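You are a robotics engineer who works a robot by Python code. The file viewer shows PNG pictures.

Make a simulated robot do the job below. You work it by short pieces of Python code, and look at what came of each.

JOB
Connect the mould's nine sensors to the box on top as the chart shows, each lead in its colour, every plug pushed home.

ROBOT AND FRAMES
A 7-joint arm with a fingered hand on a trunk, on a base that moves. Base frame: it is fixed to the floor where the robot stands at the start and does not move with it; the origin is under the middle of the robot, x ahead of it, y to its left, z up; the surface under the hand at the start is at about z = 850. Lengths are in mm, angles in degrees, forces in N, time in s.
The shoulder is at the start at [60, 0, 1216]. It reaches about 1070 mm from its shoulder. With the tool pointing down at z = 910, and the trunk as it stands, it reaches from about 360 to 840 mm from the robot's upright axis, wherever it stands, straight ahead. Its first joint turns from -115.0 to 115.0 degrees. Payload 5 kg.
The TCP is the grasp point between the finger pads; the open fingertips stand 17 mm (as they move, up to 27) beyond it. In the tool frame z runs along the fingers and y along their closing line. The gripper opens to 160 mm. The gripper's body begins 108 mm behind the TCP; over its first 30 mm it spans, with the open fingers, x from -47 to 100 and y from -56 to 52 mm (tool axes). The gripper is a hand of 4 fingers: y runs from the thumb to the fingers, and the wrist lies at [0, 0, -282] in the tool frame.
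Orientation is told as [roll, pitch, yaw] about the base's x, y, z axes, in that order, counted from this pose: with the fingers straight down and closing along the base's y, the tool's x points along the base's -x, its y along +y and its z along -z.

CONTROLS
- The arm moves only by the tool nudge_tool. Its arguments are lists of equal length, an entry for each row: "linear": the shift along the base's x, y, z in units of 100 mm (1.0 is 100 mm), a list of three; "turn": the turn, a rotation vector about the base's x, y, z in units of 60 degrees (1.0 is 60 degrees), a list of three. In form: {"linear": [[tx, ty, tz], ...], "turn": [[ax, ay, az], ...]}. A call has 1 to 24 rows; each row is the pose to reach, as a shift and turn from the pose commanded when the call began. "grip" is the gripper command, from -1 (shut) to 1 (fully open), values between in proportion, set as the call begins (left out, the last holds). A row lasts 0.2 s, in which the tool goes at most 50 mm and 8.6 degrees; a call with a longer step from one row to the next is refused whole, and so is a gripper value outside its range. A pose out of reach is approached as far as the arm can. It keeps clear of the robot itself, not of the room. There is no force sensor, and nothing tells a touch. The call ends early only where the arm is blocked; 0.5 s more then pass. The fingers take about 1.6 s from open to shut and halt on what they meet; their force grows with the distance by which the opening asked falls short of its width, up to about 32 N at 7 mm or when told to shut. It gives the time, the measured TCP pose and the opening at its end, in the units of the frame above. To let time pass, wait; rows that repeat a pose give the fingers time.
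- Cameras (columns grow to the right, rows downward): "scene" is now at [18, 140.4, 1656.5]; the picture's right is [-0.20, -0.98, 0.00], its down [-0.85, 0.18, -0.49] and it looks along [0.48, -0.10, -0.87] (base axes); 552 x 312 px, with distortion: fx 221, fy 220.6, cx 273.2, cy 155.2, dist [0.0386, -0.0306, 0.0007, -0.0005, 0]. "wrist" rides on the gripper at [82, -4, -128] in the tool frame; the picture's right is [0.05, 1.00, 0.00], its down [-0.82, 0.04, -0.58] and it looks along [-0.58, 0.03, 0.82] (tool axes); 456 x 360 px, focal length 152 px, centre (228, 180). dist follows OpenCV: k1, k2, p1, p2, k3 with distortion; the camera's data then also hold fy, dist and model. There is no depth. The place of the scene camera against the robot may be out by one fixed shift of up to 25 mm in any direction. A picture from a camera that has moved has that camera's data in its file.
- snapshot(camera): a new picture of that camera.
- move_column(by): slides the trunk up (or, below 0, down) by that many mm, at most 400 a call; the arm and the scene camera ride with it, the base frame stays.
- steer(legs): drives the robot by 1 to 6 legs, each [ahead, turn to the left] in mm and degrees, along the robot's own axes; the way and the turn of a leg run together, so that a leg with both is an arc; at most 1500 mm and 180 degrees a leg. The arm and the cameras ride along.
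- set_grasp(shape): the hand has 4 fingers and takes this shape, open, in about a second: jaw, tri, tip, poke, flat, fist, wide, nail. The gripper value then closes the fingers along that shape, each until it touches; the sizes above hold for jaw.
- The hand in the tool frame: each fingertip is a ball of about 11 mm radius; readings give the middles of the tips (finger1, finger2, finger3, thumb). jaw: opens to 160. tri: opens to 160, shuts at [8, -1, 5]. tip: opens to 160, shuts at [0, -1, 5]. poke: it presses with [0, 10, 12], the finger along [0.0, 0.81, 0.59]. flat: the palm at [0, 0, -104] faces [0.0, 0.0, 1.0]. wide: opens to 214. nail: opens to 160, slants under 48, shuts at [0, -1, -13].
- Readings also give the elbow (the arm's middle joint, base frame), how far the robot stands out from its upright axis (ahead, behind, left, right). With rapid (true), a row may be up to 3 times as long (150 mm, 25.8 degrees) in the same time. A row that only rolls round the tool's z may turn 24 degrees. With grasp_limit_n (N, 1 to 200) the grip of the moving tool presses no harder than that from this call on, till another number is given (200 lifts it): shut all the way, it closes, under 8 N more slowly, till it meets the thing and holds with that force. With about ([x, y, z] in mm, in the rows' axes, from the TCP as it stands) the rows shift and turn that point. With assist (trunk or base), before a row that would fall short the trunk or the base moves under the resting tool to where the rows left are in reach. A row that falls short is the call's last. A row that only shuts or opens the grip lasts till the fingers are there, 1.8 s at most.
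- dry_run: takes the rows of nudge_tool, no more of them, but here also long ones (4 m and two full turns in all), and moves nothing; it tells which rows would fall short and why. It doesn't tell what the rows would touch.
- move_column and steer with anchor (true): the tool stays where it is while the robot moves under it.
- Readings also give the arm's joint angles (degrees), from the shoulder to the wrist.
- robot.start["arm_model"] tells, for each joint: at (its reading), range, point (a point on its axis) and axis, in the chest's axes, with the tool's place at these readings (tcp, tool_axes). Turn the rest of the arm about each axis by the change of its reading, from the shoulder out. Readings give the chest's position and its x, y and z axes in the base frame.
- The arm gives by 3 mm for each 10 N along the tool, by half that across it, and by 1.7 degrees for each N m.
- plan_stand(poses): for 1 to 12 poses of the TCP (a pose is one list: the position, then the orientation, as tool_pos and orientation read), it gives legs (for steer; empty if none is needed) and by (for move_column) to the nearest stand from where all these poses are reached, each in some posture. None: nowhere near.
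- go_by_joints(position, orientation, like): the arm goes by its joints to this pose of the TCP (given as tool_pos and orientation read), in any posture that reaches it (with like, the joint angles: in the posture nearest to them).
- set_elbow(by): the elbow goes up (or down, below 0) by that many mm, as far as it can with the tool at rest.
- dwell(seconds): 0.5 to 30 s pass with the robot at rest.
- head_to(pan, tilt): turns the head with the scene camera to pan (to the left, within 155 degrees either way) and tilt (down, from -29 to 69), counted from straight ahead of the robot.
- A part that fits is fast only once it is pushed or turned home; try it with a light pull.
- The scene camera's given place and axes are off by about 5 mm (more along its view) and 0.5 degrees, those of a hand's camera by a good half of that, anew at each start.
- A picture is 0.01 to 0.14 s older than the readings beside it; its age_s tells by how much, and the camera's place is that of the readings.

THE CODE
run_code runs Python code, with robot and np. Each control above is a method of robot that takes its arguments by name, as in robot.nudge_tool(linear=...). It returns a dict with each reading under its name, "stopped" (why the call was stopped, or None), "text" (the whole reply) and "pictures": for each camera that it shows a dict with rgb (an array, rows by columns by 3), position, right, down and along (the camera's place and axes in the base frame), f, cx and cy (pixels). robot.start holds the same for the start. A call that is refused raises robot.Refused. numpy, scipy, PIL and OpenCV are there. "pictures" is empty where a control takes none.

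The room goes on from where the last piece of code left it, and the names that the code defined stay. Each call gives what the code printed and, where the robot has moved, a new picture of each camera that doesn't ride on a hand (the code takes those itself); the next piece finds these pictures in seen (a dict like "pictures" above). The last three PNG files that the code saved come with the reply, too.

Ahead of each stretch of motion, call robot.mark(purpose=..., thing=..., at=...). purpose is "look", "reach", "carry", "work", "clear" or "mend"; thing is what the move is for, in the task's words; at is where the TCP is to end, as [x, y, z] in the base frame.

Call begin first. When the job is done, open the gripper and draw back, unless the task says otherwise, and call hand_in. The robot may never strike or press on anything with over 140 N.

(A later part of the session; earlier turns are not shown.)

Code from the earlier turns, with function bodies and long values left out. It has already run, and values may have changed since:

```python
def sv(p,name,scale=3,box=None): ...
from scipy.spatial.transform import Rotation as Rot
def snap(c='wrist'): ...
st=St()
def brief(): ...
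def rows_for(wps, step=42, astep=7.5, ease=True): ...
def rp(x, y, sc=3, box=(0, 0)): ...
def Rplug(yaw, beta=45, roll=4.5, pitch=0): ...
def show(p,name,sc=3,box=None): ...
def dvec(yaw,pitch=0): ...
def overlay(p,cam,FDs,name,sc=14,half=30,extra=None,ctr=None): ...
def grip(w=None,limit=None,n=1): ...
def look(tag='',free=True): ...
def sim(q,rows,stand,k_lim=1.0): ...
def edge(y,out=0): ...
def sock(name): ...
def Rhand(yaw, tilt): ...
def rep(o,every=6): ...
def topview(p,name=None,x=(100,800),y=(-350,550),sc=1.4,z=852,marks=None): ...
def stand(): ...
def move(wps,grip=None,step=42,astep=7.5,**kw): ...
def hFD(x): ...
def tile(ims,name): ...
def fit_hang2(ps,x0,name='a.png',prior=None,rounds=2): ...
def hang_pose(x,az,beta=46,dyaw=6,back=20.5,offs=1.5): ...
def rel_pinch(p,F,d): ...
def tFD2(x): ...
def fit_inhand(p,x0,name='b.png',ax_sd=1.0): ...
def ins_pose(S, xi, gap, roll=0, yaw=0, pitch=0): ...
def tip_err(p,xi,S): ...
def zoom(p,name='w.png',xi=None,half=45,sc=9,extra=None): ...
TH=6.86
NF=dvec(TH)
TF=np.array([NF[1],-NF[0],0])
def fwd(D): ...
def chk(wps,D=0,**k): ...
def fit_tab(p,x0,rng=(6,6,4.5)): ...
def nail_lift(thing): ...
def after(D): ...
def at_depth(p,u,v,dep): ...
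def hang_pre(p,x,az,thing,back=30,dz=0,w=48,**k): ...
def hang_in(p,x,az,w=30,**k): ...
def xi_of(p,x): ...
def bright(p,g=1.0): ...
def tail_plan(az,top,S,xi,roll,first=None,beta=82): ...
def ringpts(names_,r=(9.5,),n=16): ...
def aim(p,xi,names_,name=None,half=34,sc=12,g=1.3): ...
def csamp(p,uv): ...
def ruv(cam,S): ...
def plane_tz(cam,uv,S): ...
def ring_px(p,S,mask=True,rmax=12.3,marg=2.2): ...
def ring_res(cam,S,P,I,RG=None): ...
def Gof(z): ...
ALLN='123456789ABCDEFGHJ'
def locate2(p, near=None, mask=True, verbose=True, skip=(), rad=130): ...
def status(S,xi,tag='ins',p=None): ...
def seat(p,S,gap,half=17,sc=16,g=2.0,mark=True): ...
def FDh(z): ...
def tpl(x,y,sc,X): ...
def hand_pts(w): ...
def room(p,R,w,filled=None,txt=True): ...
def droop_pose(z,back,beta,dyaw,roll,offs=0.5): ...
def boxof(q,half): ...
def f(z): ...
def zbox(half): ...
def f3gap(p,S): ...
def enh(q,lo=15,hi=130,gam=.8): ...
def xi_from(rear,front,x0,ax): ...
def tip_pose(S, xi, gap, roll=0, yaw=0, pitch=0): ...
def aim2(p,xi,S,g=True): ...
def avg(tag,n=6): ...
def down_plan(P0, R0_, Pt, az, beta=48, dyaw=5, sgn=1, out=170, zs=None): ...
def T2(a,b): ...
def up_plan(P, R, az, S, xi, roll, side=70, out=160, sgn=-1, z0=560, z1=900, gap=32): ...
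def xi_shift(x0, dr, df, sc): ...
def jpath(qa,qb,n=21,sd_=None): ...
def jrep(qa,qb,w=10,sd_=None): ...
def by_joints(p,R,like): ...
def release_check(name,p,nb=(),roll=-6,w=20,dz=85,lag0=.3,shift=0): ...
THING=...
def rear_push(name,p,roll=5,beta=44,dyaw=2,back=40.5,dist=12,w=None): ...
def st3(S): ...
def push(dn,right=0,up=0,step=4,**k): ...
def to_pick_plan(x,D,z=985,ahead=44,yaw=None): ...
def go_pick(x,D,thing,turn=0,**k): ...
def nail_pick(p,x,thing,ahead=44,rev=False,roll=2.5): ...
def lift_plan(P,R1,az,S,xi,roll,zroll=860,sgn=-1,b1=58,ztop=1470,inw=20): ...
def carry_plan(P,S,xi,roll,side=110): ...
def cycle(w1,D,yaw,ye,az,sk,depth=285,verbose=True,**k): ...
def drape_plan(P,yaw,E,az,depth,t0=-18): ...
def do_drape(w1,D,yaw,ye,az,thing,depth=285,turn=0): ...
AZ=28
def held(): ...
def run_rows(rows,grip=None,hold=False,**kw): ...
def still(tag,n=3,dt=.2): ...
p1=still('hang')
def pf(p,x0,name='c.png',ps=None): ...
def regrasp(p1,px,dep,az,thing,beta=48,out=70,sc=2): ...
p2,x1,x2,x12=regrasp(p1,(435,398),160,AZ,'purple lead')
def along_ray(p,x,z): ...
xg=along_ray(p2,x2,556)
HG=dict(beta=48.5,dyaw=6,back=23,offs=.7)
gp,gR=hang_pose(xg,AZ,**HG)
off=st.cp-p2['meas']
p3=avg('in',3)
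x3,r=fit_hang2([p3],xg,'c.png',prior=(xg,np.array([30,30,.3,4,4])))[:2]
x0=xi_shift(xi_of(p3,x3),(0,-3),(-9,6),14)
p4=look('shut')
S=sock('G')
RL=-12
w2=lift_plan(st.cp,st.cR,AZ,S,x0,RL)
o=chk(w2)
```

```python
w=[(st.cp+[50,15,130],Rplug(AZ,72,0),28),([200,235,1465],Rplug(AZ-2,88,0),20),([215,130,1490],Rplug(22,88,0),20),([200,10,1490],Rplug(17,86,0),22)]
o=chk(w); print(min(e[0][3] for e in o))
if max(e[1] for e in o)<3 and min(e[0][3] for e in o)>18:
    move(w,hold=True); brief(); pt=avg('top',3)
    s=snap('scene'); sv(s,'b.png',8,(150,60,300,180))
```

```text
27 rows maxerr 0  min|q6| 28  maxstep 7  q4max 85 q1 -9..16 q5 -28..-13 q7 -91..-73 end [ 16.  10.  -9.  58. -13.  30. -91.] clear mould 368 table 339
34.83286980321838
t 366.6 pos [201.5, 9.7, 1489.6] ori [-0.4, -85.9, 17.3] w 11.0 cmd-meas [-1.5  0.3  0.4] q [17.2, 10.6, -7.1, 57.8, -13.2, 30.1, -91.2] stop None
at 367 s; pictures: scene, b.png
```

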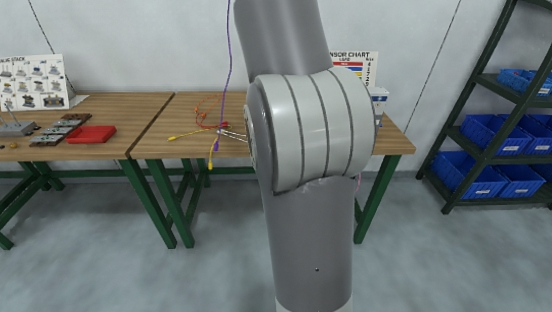

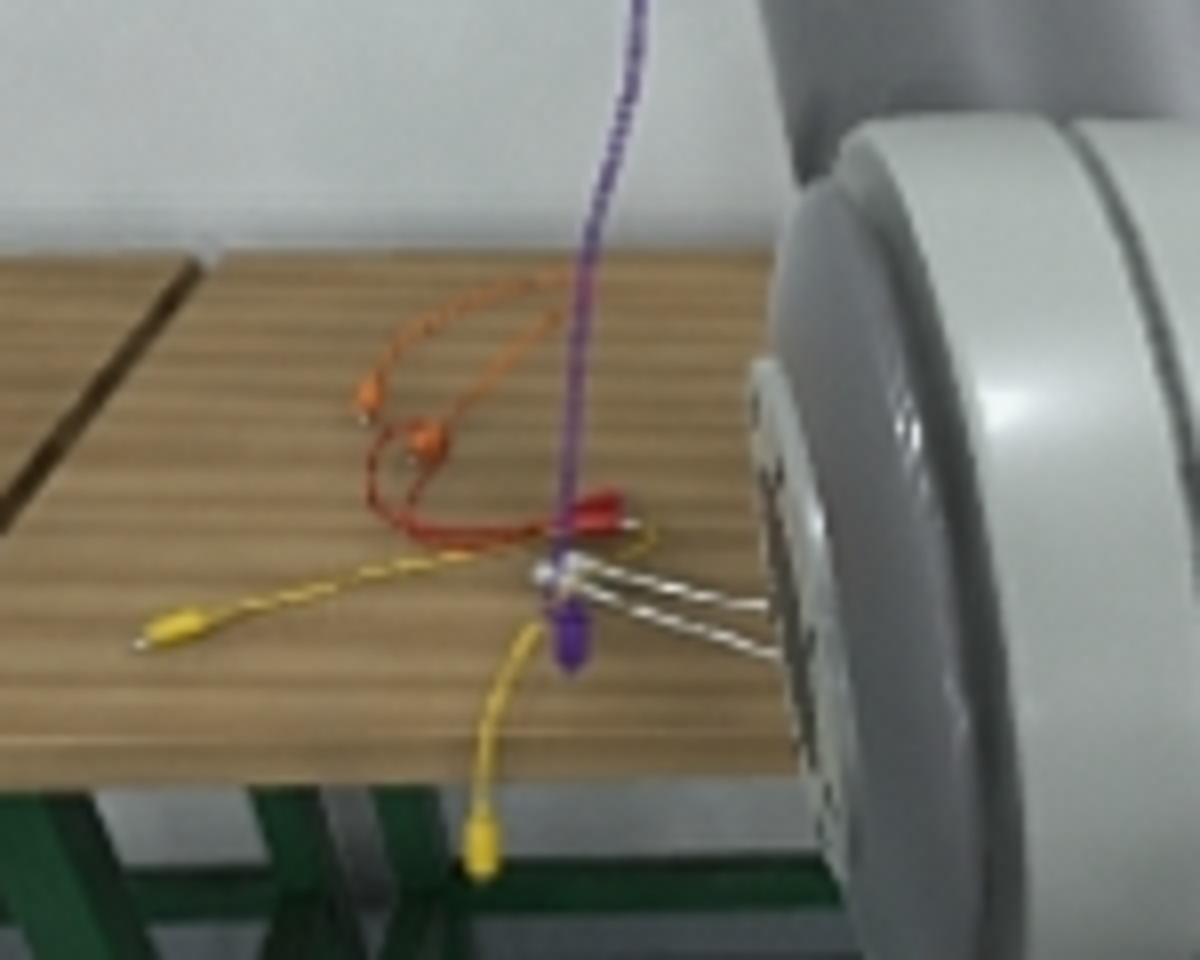

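```python
def shaped(wps,n=7,step=46,astep=8):
    # boxcar over one pendulum period: rounds corners and leaves the tail at rest
    rows=rows_for(wps,step,astep); ext=[(st.cp,st.cR)]*(n-1)+rows+[rows[-1]]*(n-1); out=[]
    for i in range(len(ext)-n+1):
        g=ext[i:i+n]; out.append((np.mean([a for a,b in g],0),Rot.from_matrix(np.array([b for a,b in g])).mean().as_matrix()))
    return out
def chkr(rows,w=10):
    o=sim(st.r['joint angles'],rows,stand()); rm=[room(*r_,w,txt=False) for r_ in rows]
    print(len(rows),'rows',rep(o),{k:min(r[k] for r in rm) for k in rm[0]}); return max(e[1] for e in o)<4
xf,rms,sd,z=fit_inhand(pt,x0,'c.png',ax_sd=.3); print(xf,rms)
tile([zoom(enh(pt,5,220),None,x_,half=16,sc=16) for x_ in (x0,xf,None)],'a.png')
t0=(st.cp-S)@TF; Q0=S+(t0*.55-45)*TF-150*NF; Q0[2]=1440; Q=S-160*NF-110*TF; Q[2]=1230; Q2=S-140*NF-95*TF; Q2[2]=1000
rows=shaped([(Q0,Rplug(12,80,0)),(Q,Rplug(TH,66,0)),(Q2,Rplug(TH+3,52,-7))])
if chkr(rows):
    run_rows(rows,hold=True); brief()
```

```text
[-1.87 -1.47  7.78 44.37  1.4 ] 5.840060719885156
24 rows maxerr 4  min|q6| 21  maxstep 40  q4max 110 q1 17..89 q5 -13..50 q7 -172..-91 end [  88.   10.   28.  110.   47.   21. -172.] {'face': (np.float64(114.1), 'f3'), 'table': (np.float64(124.6), 'f1'), 'plug': (np.float64(164.6), 'thumb'), 'cord': (np.float64(158.1), 'thumb')}
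t 376.2 pos [163.4, -376.7, 999.2] ori [-11.5, -51.7, 18.6] w 11.0 cmd-meas [-2.89  0.67  0.8 ] q [86.0, 10.1, 25.1, 110.3, 47.9, 20.7, -172.9] stop None
at 376 s; pictures: scene, c.png, a.png
```

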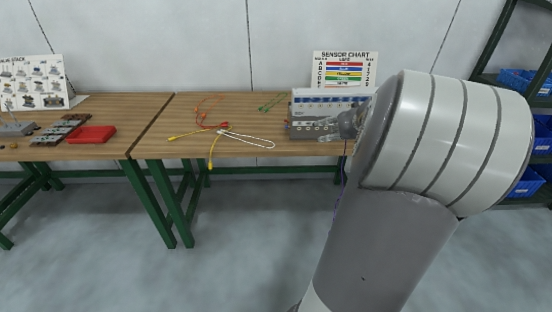

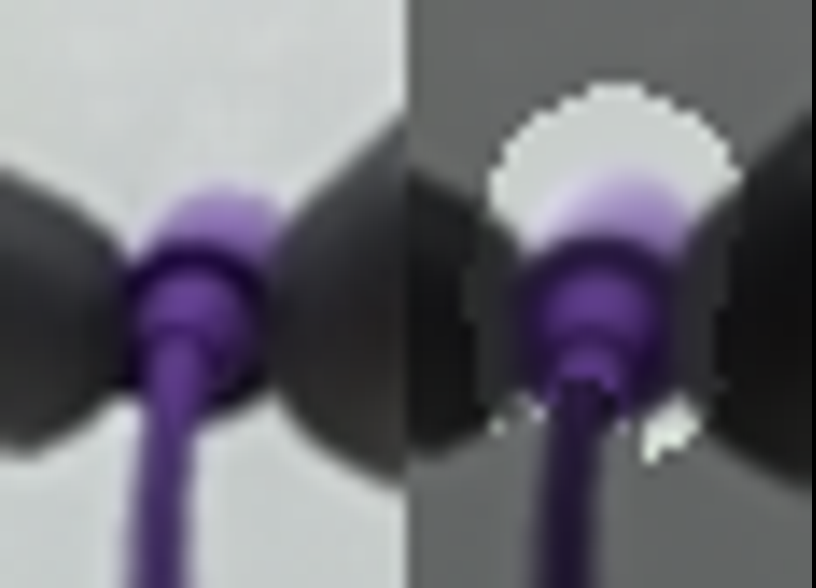

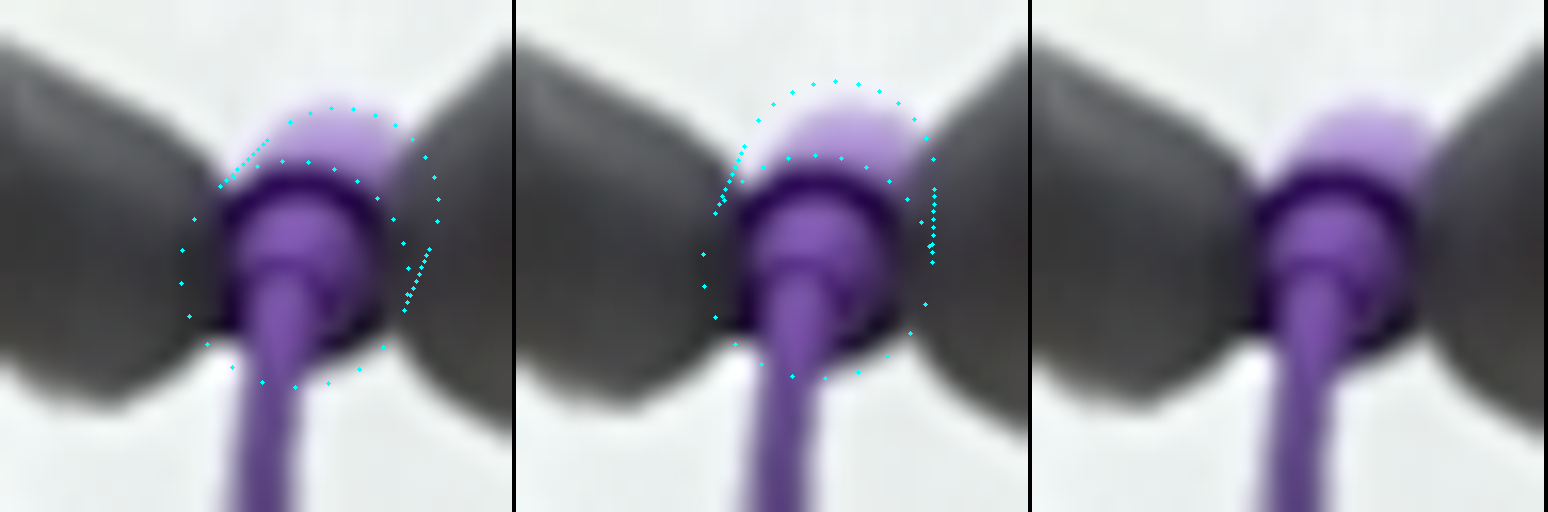

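```python
xi=xi_shift(x0,(3,-10),(0,-12),16); print(xi, room(*ins_pose(S,xi,0,RL),10))
p1_,R1=ins_pose(S,xi,70,RL)
rows=shaped([(p1_-22*TF+[0,0,14],R1),ins_pose(S,xi,28,RL)],step=30)
if chkr(rows):
    run_rows(rows,hold=True); brief()
    p=status(S,xi,p=avg('pre',3)); print('f3',f3gap(p,S)); tile([aim2(p,xi,S)],'a.png'); show(p,'b.png',1.6)
```

```text
[-1.59 -1.75  7.67 46.96  5.12] face 2.6 f3; table 13.8 f1; plug 5.6 thumbK; cord 6.4 thumbK;
12 rows maxerr 0  min|q6| 21  maxstep 3  q4max 110 q1 69..87 q5 37..46 q7 -172..-171 end [  69.   30.    5.   89.   37.   25. -171.] {'face': (np.float64(30.6), 'f3'), 'table': (np.float64(13.8), 'f1'), 'plug': (np.float64(17.9), 'thumb'), 'cord': (np.float64(13.0), 'thumb')}
t 381.5 pos [255.8, -457.5, 917.1] ori [-16.9, -44.6, 24.1] w 10.5 cmd-meas [ 0.39 -0.72  0.95] q [81.7, 31.8, 21.8, 89.6, 16.6, 20.5, -154.3] stop None
rings 6(0.1,-0.4|0.2) 7(-0.0,0.0|0.9) corr [-0.04 -0.47  0.17] sd [0.71 0.37 0.36]
{'gap': 28.7, 'tip_right': -0.12, 'tip_up': -0.25, 'yaw': 0.0, 'pitch': 0.1} lag n,t,z [0.7 0.1 0.3] w 10.5 [0.0, 12.4, 6.9] [0.8, -18.7, 3.2] dR [-0.02 -0.13  0.  ]
f3 42.3
at 382 s; pictures: scene, a.png, b.png
```

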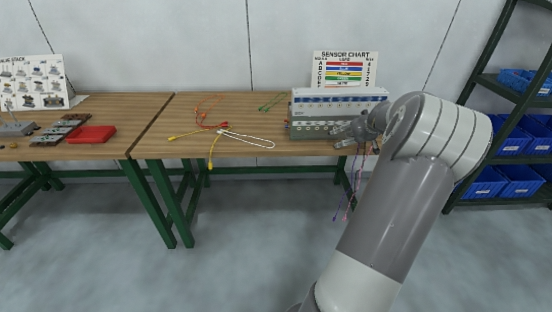

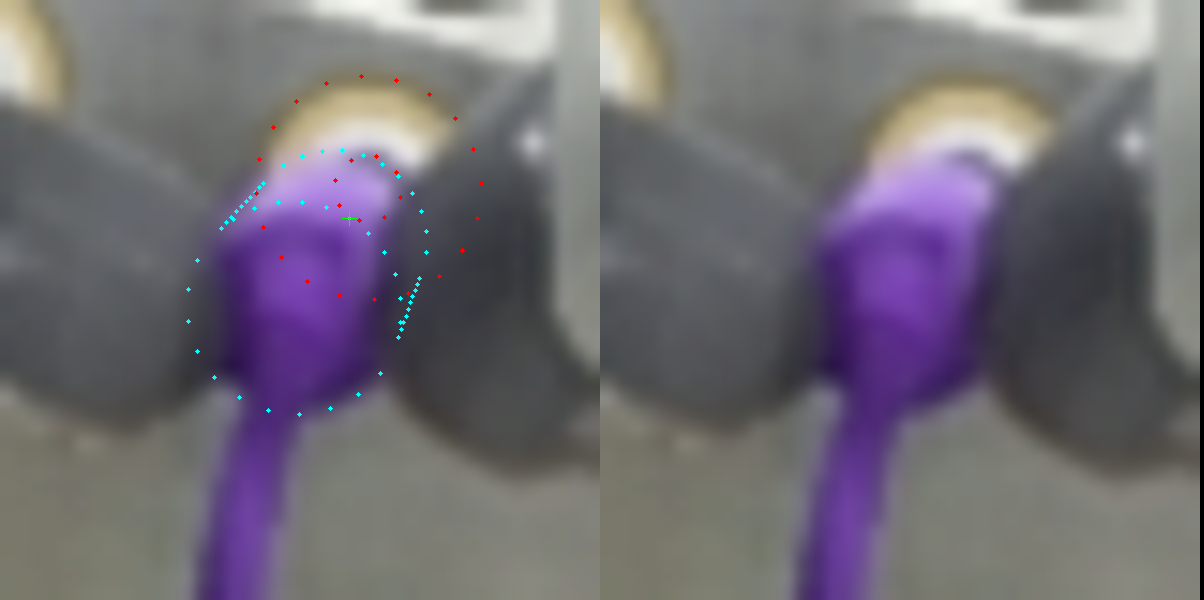

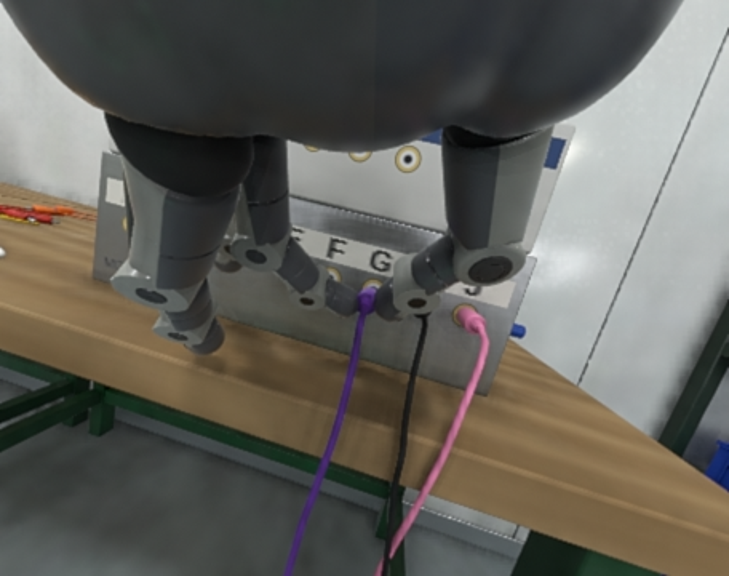

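```python
def err3(p,xi,S):
    F,d=tFD2(xi); Fw=p['ep']+p['eR']@F; dw=p['eR']@d; lag=p['cp']-p['ep']
    return (S-Fw)@NF,np.array([(Fw+dw*12-S)@TF,(Fw+dw*12-S)[2]]),np.array([(Fw-dw*10-S)@TF,(Fw-dw*10-S)[2]]),lag@NF
def stat(S,xi,n=2):
    p=avg('ins',n); near=min(ALLN,key=lambda k:np.linalg.norm(sock(k)-S)); locate2(p,near,verbose=False); g,et,eb,lag=err3(p,xi,S); l=p['cp']-p['ep']
    print('gap %.1f tip %s lag %.1f %.1f %.1f f3 %.1f'%(g,et.round(1),lag,l@TF,l[2],f3gap(p,S)),'yaw %.1f pitch %.1f'%(tip_err(p,xi,S)['yaw'],tip_err(p,xi,S)['pitch']),p['tips'][1],p['tips'][3]); return p
def insert(name,p,xi,RL,f3min=10.):
    S=sock(name); robot.mark(purpose='work',thing=THING[name],at=list(ins_pose(S,xi,.6,RL)[0])); ims=[]
    tp,R=ins_pose(S,xi,15,RL); dR=R@p['eR'].T; tgt=st.cp+tp-p['ep']
    move([(tgt-7*NF,dR@st.cR,7),(tgt,dR@st.cR,4)],hold=True); p=stat(S,xi)
    for k in range(2):
        g,et,eb,lag=err3(p,xi,S)
        if np.linalg.norm(et)<.75: break
        push(min(.8,max(g-13.5,0)),right=-1.1*et[0],up=-1.1*et[1]); p=stat(S,xi)
    g,et,eb,lag0=err3(p,xi,S); ims.append(aim2(p,xi,S)[:,:600])
    if np.linalg.norm(et)>1.1: print('NOT CENTRED'); tile(ims,'a.png'); return p
    push(g-5,right=-et[0]-.3,up=-et[1]+.3,step=2.4); p=stat(S,xi); g,et,eb,lag=err3(p,xi,S); ims.append(aim2(p,xi,S)[:,:600])
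    if lag-lag0>3.3 and g>6.5: print('BINDS'); tile(ims,'a.png'); return p
    for k in range(4):
        dn=np.clip(g+1.5+6.5-(lag-lag0),2.5,9 if k==0 else 6); dy=0
        f3=f3gap(p,S)
        if p['eR'][2,1]<.35 and f3-max(min(g+2.5,dn),1)<f3min: dy=min(1.2,(f3min-(f3-max(min(g+2.5,dn),1)))/1.66)
        move([(st.cp+dn*NF-(.6*et[0]+.12*dn)*TF+[0,0,-.6*et[1]],Rot.from_euler('z',dy,degrees=True).as_matrix()@st.cR)],step=2.3); p=stat(S,xi)
        g1,et,eb,lag=err3(p,xi,S); adv=g-g1; g=g1
        if lag-lag0>6.3 and (adv<.45*dn or lag-lag0>8): break
        if g<-5.5: print('SLIPS?'); break
    ims.append(aim2(p,xi,S)[:,:600]); tile(ims,'a.png'); return p
p=insert('G',p,xi,RL)
```

```text
gap 13.6 tip [0.3 1.1] lag -0.8 -0.1 -0.7 f3 27.2 yaw 0.0 pitch 0.2 [0.0, 12.4, 6.9] [0.8, -18.7, 3.2]
gap 14.5 tip [ 0.4 -1. ] lag 0.3 -0.6 0.2 f3 28.1 yaw -0.0 pitch 0.2 [0.0, 12.4, 6.9] [0.8, -18.7, 3.2]
gap 13.0 tip [-0.7 -0.1] lag -0.5 0.1 0.5 f3 26.7 yaw 0.0 pitch 0.3 [0.0, 12.4, 6.9] [0.8, -18.7, 3.2]
gap 6.5 tip [-0.1 -0. ] lag 1.0 -0.1 0.7 f3 19.9 yaw -0.1 pitch 0.2 [0.0, 12.4, 6.9] [0.3, -17.1, 3.2]
gap -0.8 tip [-0.3  0.9] lag 2.7 -0.8 -0.2 f3 12.6 yaw -0.1 pitch 0.1 [0.0, 12.4, 6.9] [0.3, -17.1, 3.2]
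gap -1.5 tip [-0.5  0.7] lag 6.1 -0.9 -0.7 f3 11.9 yaw -0.1 pitch -0.1 [0.0, 12.4, 6.9] [0.3, -17.1, 3.2]
at 390 s; pictures: scene, a.png
```

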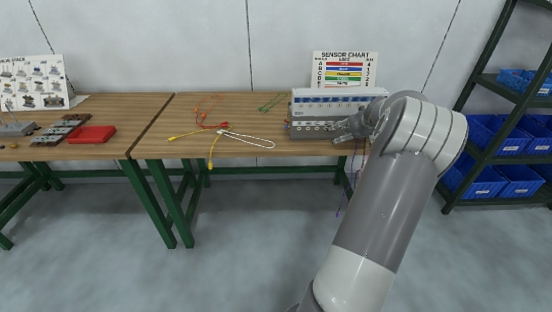

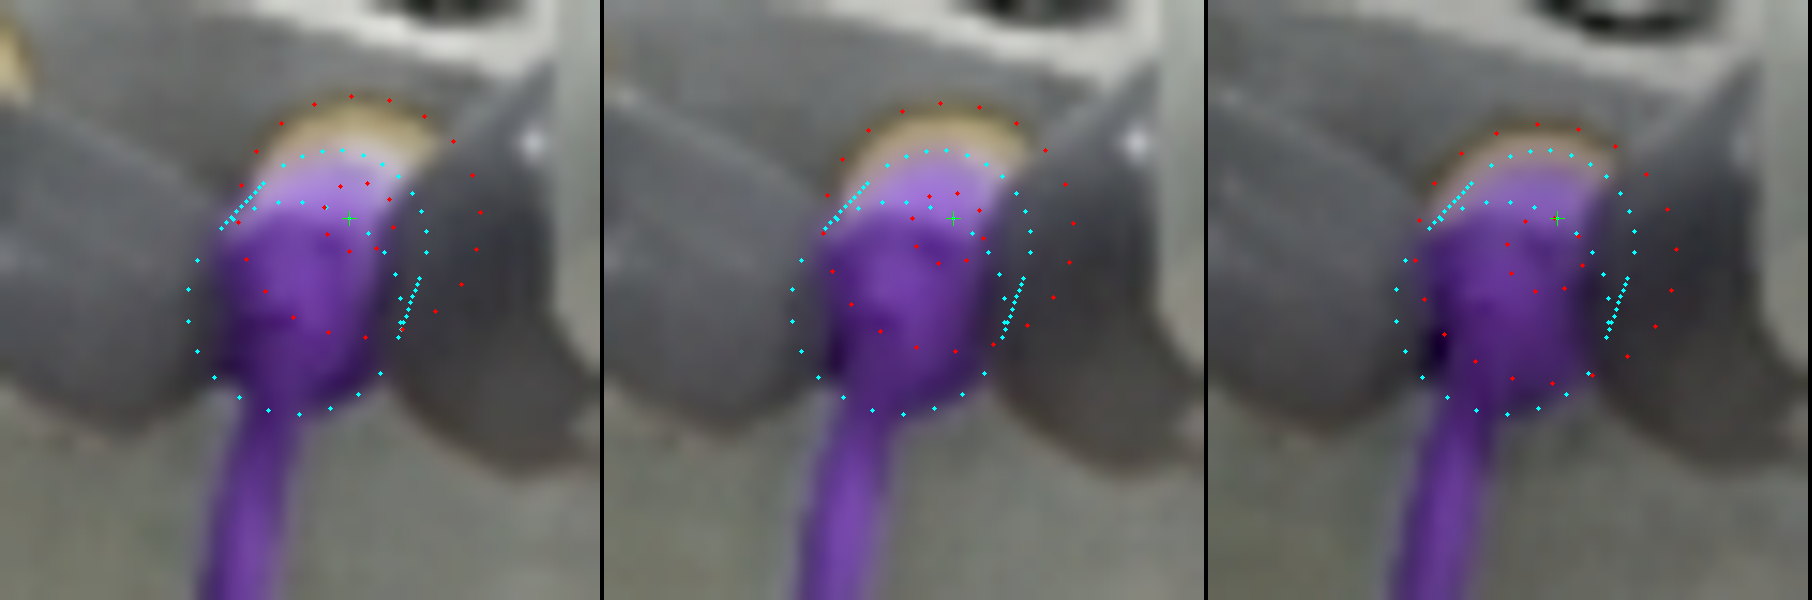

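```python
p=release_check('G',p,'HJ',lag0=.2)
s=snap('scene'); sv(s,'c.png',8,(315,118,390,232))
```

```text
eased lag [ 1.2 -0.5 -0.5] moved back 1.0
t 393.7 pos [264.4, -456.6, 1002.2] ori [-8.4, -43.6, 16.6] w 20.0 cmd-meas [-0.68  0.05  0.93] q [76.3, 29.7, 15.0, 76.9, 8.7, 40.9, -147.8] stop None
rings 6(0.0,0.0|0.9) 7(-0.0,-0.0|0.9) B(0.0,0.0|0.9) C(-0.2,-0.3|0.3) D(0.0,-0.0|0.9) E(0.0,0.0|1.0) F(-0.1,0.0|1.0) corr [-0.32  0.53  0.45] sd [0.35 0.13 0.16]
G gap,right,up,yaw,pitch [ 1.02 -0.02  0.   -0.01 -0.07] rms 5.1
H gap,right,up,yaw,pitch [ 0.92 -0.09 -0.04 -0.06 -0.81] rms 5.7
J gap,right,up,yaw,pitch [ 0.98  0.15  0.01 -0.46  1.9 ] rms 5.9
at 394 s; pictures: scene, a.png, b.png, c.png
```

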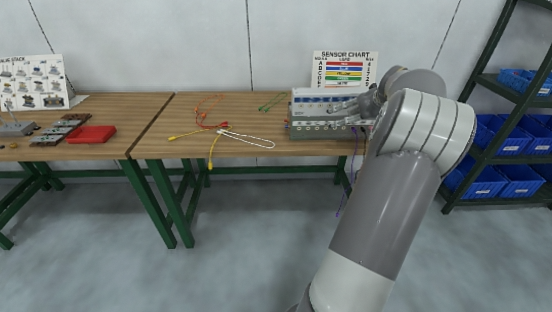

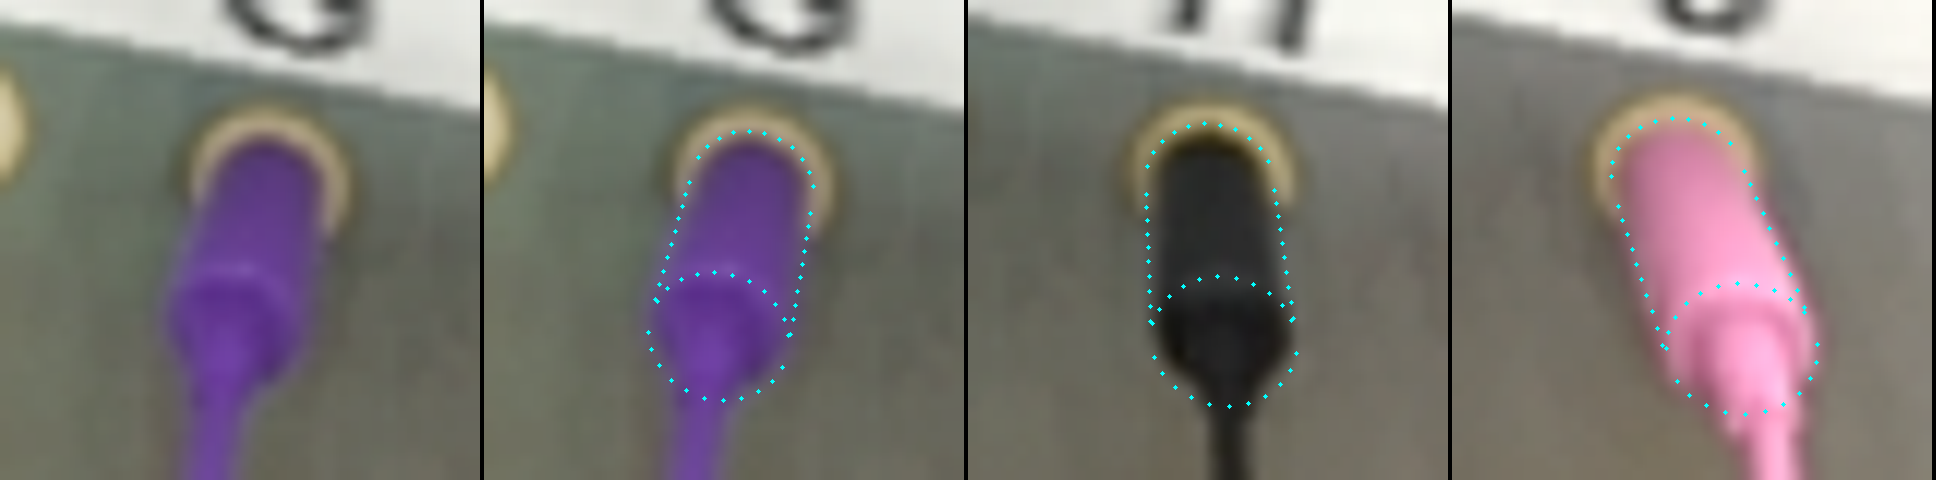

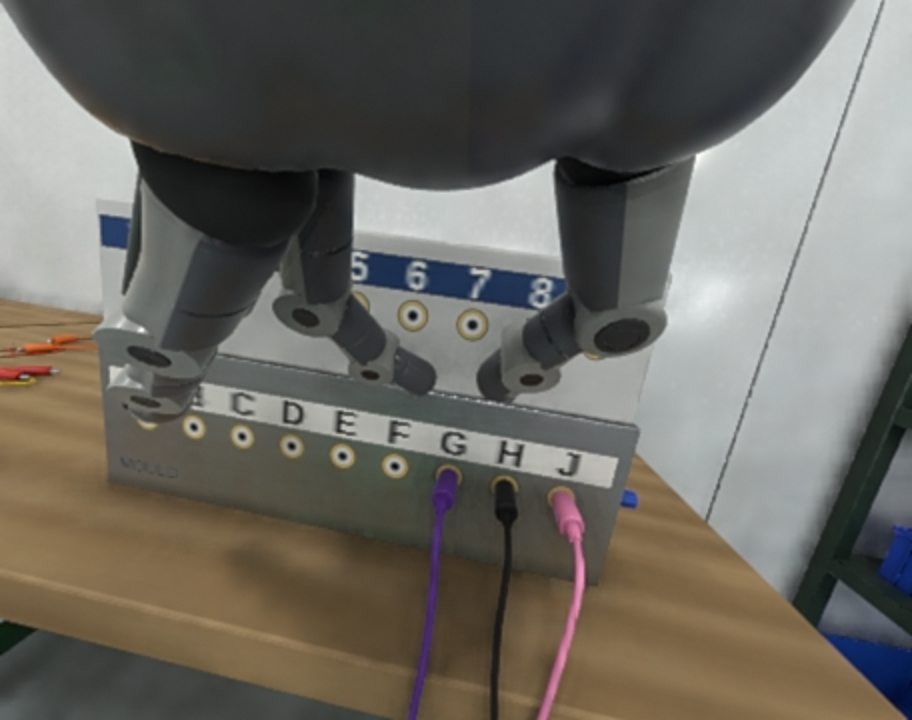

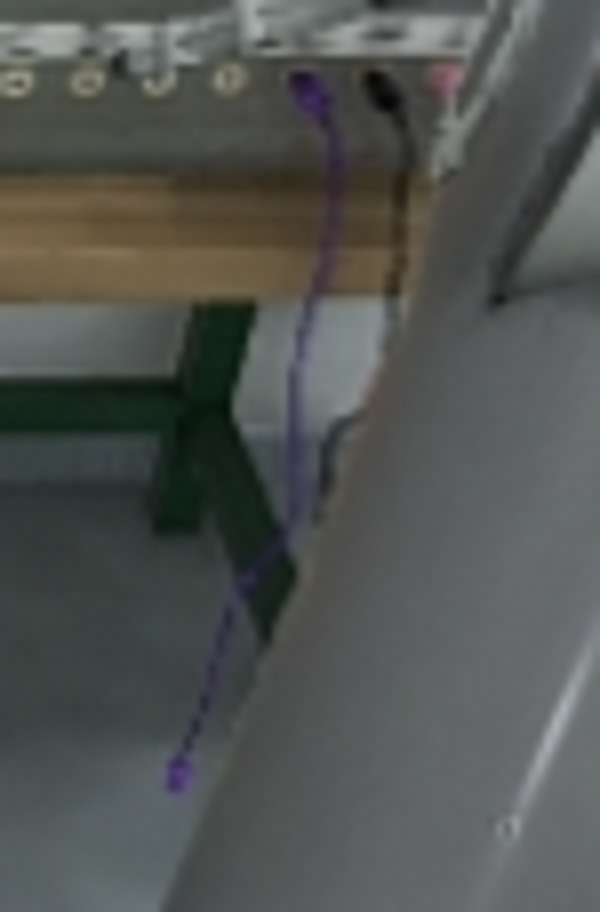

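```python
s=snap('scene'); topview(s,'c.png',x=(150,850),y=(-50,500),sc=1.1)
xO=np.array([545,355,182.]); DD=505
p=go_pick(xO,DD,'orange lead',z=965,ahead=10)
show(p,'a.png',2); topview(p,'b.png',x=(250,720),y=(80,480),sc=2.2)
```

```text
27 rows maxerr 0  min|q6| 44  maxstep 14  q4max 88 q1 17..73 q5 -40..5 q7 -140..64 end [ 17.  51. -20.  35. -24. 118.  64.] clear mould 36 table 98
drive None [-176.8, 70.1, 955.4] 44.2 [533.5, 361.8, 964.1] w 20.5
t 404.6 pos [531.4, 359.3, 965.5] ori [0.0, -0.2, -177.4] w 159.4 cmd-meas [ 2.1  2.5 -1.4] q [17.1, 52.3, -22.0, 32.6, -23.4, 119.8, 61.9] stop None
at 405 s; pictures: scene, c.png, a.png, b.png
```

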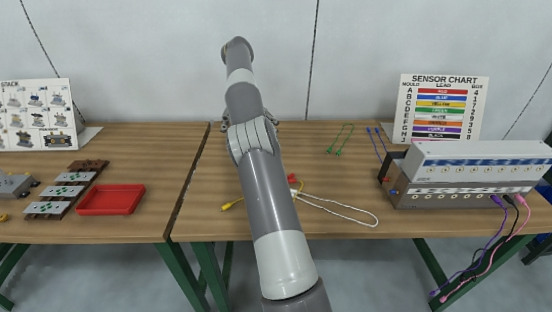

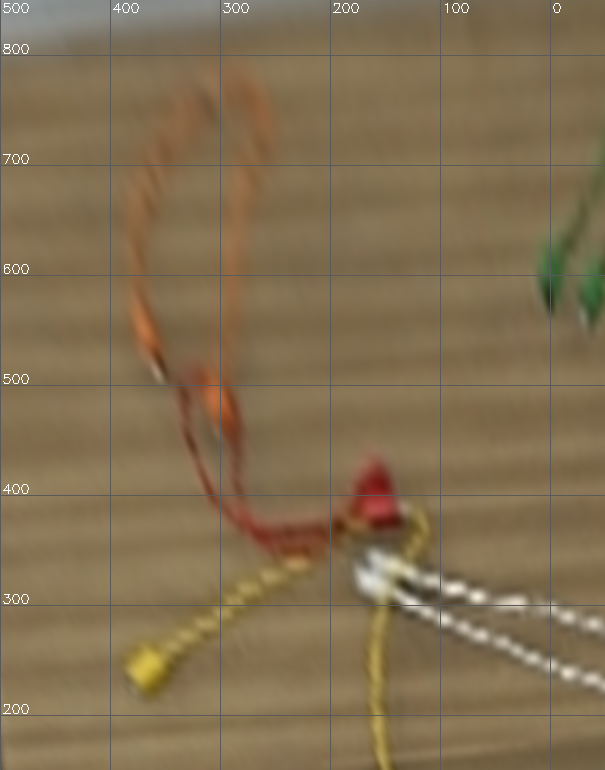

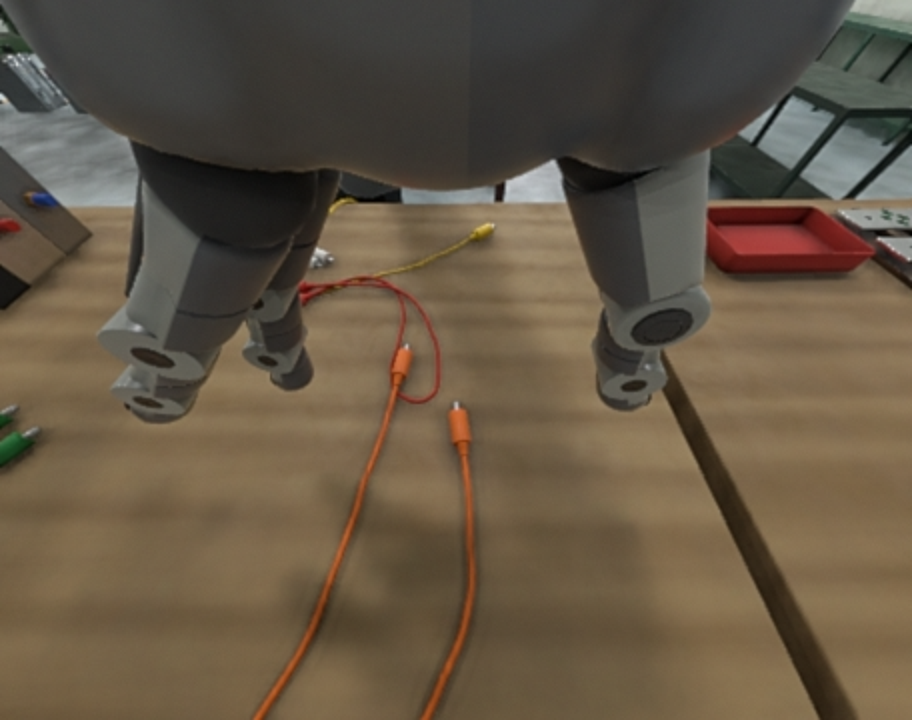

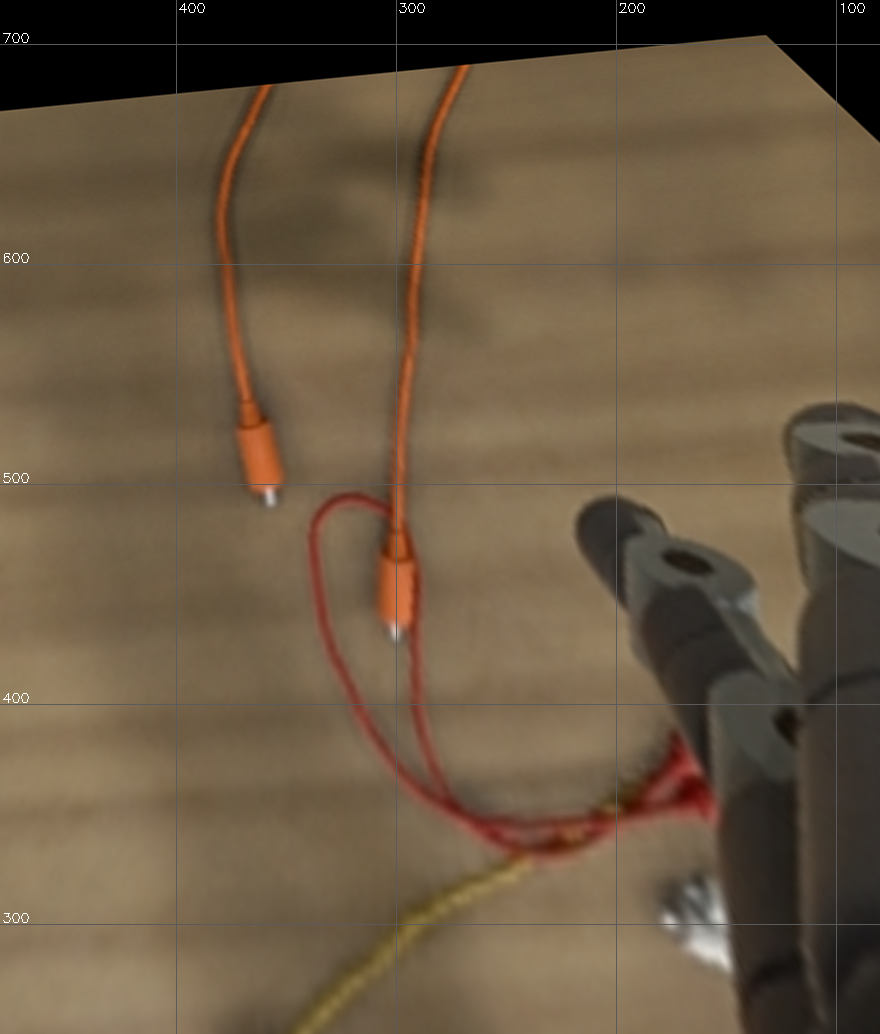

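```python
x=fit_tab(p,[513,362,192]); print(x)
p=nail_pick(p,x,'orange lead',ahead=0); brief()
def lift_plan(P,R1,az,S,xi,roll,zroll=860,sgn=-1,b1=58,ztop=1470,inw=30,rt=0):
    a=dvec(az); zt=R1[:,2]; E=np.r_[edge(P[1]),0]
    A=P-45*a+[0,0,90]; A2=E-125*a; A2[2]=zroll; B=E-70*a; B[2]=zroll+320
    w=[(A,R1),(A2,R1)]; R2=Rot.from_rotvec(zt*np.radians(sgn*180)).as_matrix()@R1; R3=Rplug(az,b1,0); rv=Rot.from_matrix(R3@R2.T).as_rotvec()
    for s in (.33,.66,1): w.append((A2+(B-A2)*s,Rot.from_rotvec(rv*s).as_matrix()@Rot.from_rotvec(zt*np.radians(sgn*180*s)).as_matrix()@R1))
    top=E+inw*a+rt*TF; top[2]=ztop; w.append((top,Rplug(az,88,0),30))
    return w
for D in (-440,-480,-510):
  for ye,az in ((320,32),(270,30)):
    P1=np.r_[edge(ye),975]-fwd(D)+[-60,-80,0]
    w1=[(st.cp+[-5,0,45],Rhand(192,-4)),(P1,Rhand(200,-18))]; print(P1.round(0),end=' '); cycle(w1,D,200,ye,az,'F',depth=275,rt=50)
```

```text
[517.05 362.34 193.08]
plug [515.55 362.22 192.93] w 28.8
at [1.29 1.72 0.46] lag [-1.29 -1.72 -1.96] [[30.6, 125.0, -14.9], [0.3, 23.6, -12.0], [-29.8, 125.1, -14.8], [-0.5, -26.2, -14.6]] dR [ 0.22 -0.09 -0.06]
plug now [515.98 363.62 192.74]
w 11.1 8.8 [[30.6, 102.4, 1.4], [-0.3, 12.3, -11.7], [-29.9, 101.4, 1.6], [0.0, -20.0, -14.3]]
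t 410.8 pos [516.8, 361.3, 870.0] ori [2.4, 0.1, -167.1] w 8.8 cmd-meas [ 0.08 -0.61  0.76] q [12.6, 47.3, -19.9, 55.8, -16.2, 94.6, 64.2] stop None
[390. 546. 975.] -440 320 32 err [0, 0, 0, 97] q4min 55 q7min -172 hang [-18.  64. -21.  96.  14. -29. 119.] top [ 10.  16.  11.  56. -40.  27. -69.] end [ -86.  -18. -147.  102.   32.   16. -171.]
[396. 496. 975.] -440 270 30 err [0, 0, 0, 97] q4min 62 q7min -172 hang [-13.  62. -19. 102.  15. -34. 118.] top [  8.  11.   2.  62. -29.  24. -74.] end [ -86.  -18. -147.  102.   32.   16. -171.]
[419. 574. 975.] -480 320 32 err [0, 0, 0, 3] q4min 43 q7min -172 hang [-16.  67. -20.  88.  13. -23. 115.] top [ 13.  25.  20.  43. -48.  33. -70.] end [  80.   27.   19.   97.   37.   18. -172.]
[425. 524. 975.] -480 270 30 err [0, 0, 0, 2] q4min 51 q7min -172 hang [-12.  64. -17.  94.  15. -28. 114.] top [ 17.  19.  17.  52. -42.  28. -70.] end [  80.   27.   19.   97.   37.   18. -172.]
[440. 595. 975.] -510 320 32 err [0, 0, 0, 0] q4min 27 q7min -172 hang [-15.  70. -20.  81.  13. -18. 114.] top [ 10.  35.  24.  27. -52.  40. -77.] end [  71.   28.   10.   94.   41.   19. -172.]
[446. 545. 975.] -510 270 30 err [0, 0, 0, 0] q4min 41 q7min -172 hang [-11.  67. -17.  87.  14. -23. 112.] top [ 17.  26.  23.  42. -48.  33. -72.] end [  71.   28.   10.   94.   41.   19. -172.]
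at 411 s; pictures: scene, a.png
```

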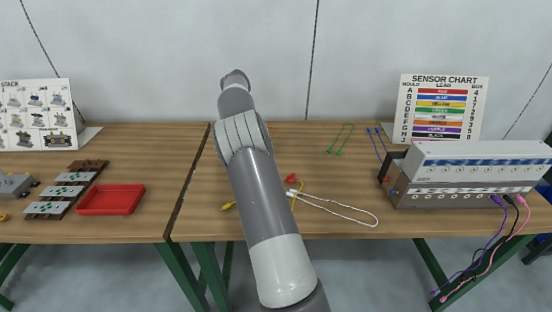

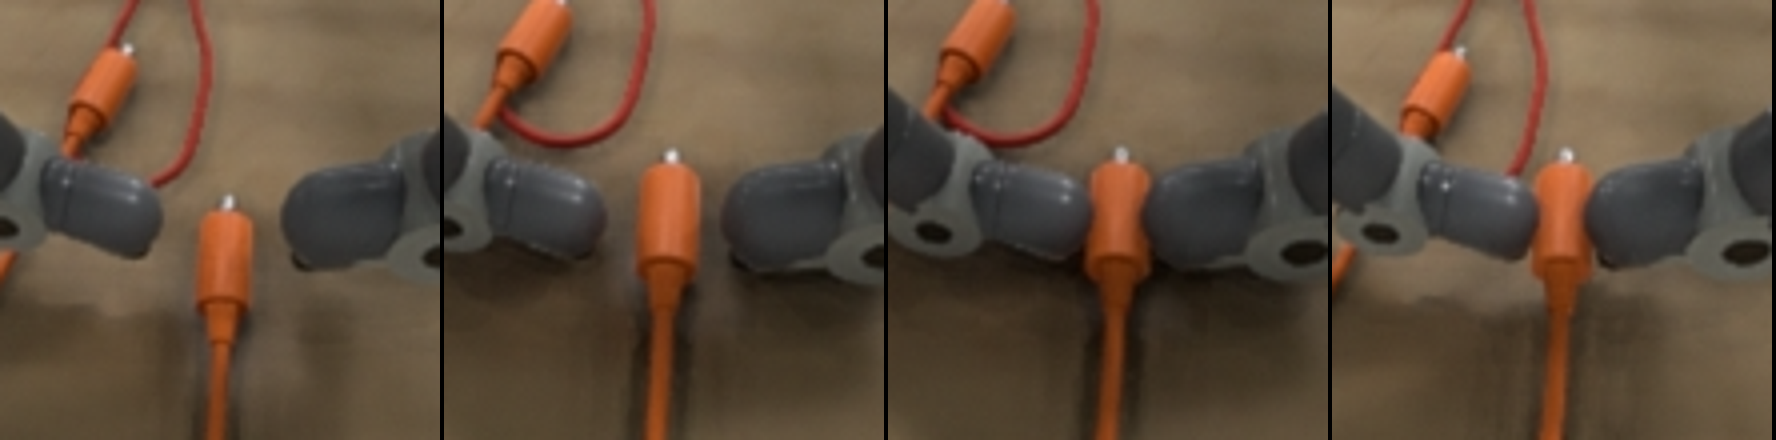

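```python
import inspect
brief(); print(stand())
```

```text
t 410.8 pos [516.8, 361.3, 870.0] ori [2.4, 0.1, -167.1] w 8.8 cmd-meas [ 0.08 -0.61  0.76] q [12.6, 47.3, -19.9, 55.8, -16.2, 94.6, 64.2] stop None
(-178.3, 69.7, np.float64(44.153246156158325), 955.7)
at 411 s; pictures: none, as the robot has not moved
```

```python
s=snap('scene'); sv(s,'a.png',2.4); topview(s,'b.png',x=(50,850),y=(-300,550),sc=1.2)
p=look('now'); show(p,'c.png',2)
for D,YE,AZ in [(-510,270,30),(-510,320,32),(-530,340,32),(-500,300,30)]:
    P1=np.r_[edge(YE),975]-fwd(D)+[-60,-80,0]; w1=[(st.cp+[-5,0,45],Rhand(192,-4),20),(P1,Rhand(200,-18))]
    print(P1); cycle(w1,D,200,YE,AZ,'F',depth=275,rt=50)
```

```text
[446.05 545.26 975.  ]
-510 270 30 err [0, 0, 0, 0] q4min 41 q7min -172 hang [-11.  67. -17.  87.  14. -23. 112.] top [ 17.  26.  23.  42. -48.  33. -72.] end [  71.   28.   10.   94.   41.   19. -172.]
[440.15 595.26 975.  ]
-510 320 32 err [0, 0, 0, 0] q4min 27 q7min -172 hang [-15.  70. -20.  81.  13. -18. 114.] top [ 10.  35.  24.  27. -52.  40. -77.] end [  71.   28.   10.   94.   41.   19. -172.]
[452.14 629.19 975.  ]
-530 340 32 err [0, 0, 13, 0] q4min 12 q7min -172 hang [-17.  74. -23.  72.  11. -11. 116.] top [  4.  44.  24.  13. -54.  44. -83.] end [  64.   29.    4.   92.   43.   20. -172.]
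[435.34 568.29 975.  ]
-500 300 30 err [0, 0, 0, 0] q4min 38 q7min -172 hang [-16.  68. -22.  85.  13. -21. 117.] top [ 12.  28.  19.  39. -49.  35. -71.] end [  74.   28.   13.   95.   40.   18. -172.]
at 411 s; pictures: a.png, b.png, c.png
```

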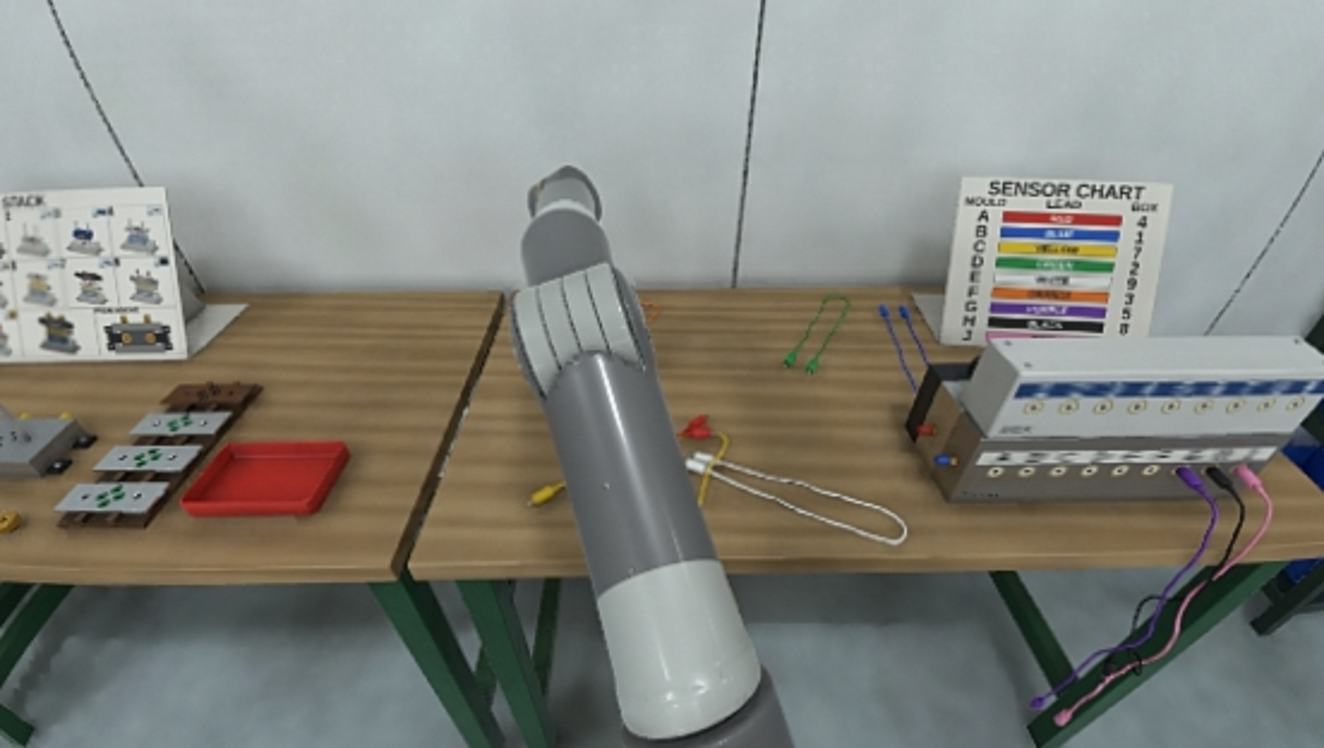

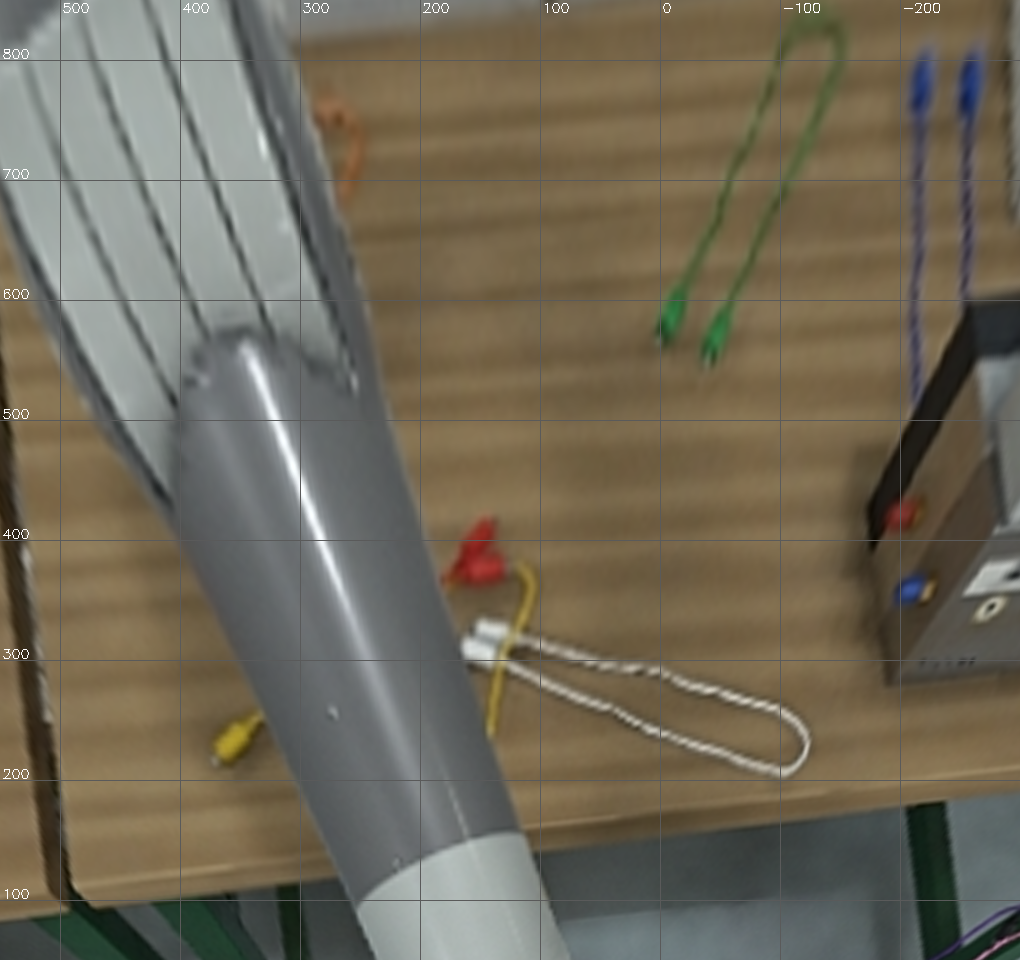

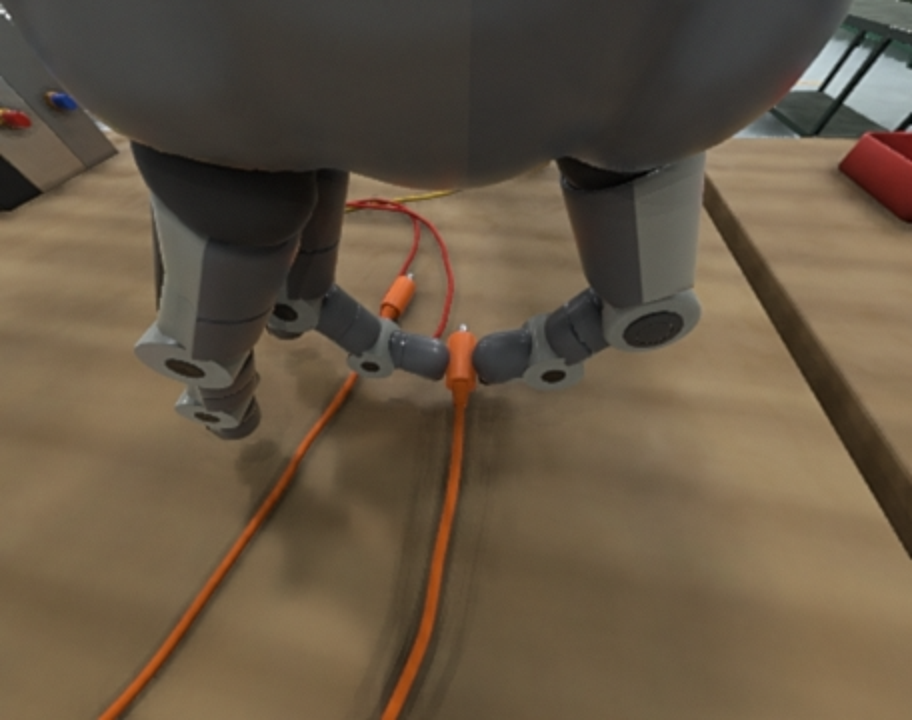

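```python
D,YE,AZ=-500,295,30
P1=np.r_[edge(YE),975]-fwd(D)+[-60,-80,0]; w1=[(st.cp+[-5,0,45],Rhand(192,-4),20),(P1,Rhand(200,-18))]
p=do_drape(w1,D,200,YE,AZ,'orange lead',depth=275)
```

```text
drive None [-543.6, -281.3, 955.7] 43.3 [76.0, 203.3, 976.0] w 7.3
11 rows maxerr 0  min|q6| 1  maxstep 19  q4max 98 q1 -17..-9 q5 -13..14 q7 82..115 end [-15.  68. -21.  85.  14. -20. 115.] clear mould 315 table -1
t 420.7 pos [116.3, 283.2, 575.9] ori [0.4, 50.0, -149.6] w 6.6 cmd-meas [ 0.11 -0.2  -0.9 ] q [-14.8, 68.1, -20.0, 84.4, 14.6, -20.1, 112.8] stop None
at 421 s; pictures: scene, a.png, b.png
```

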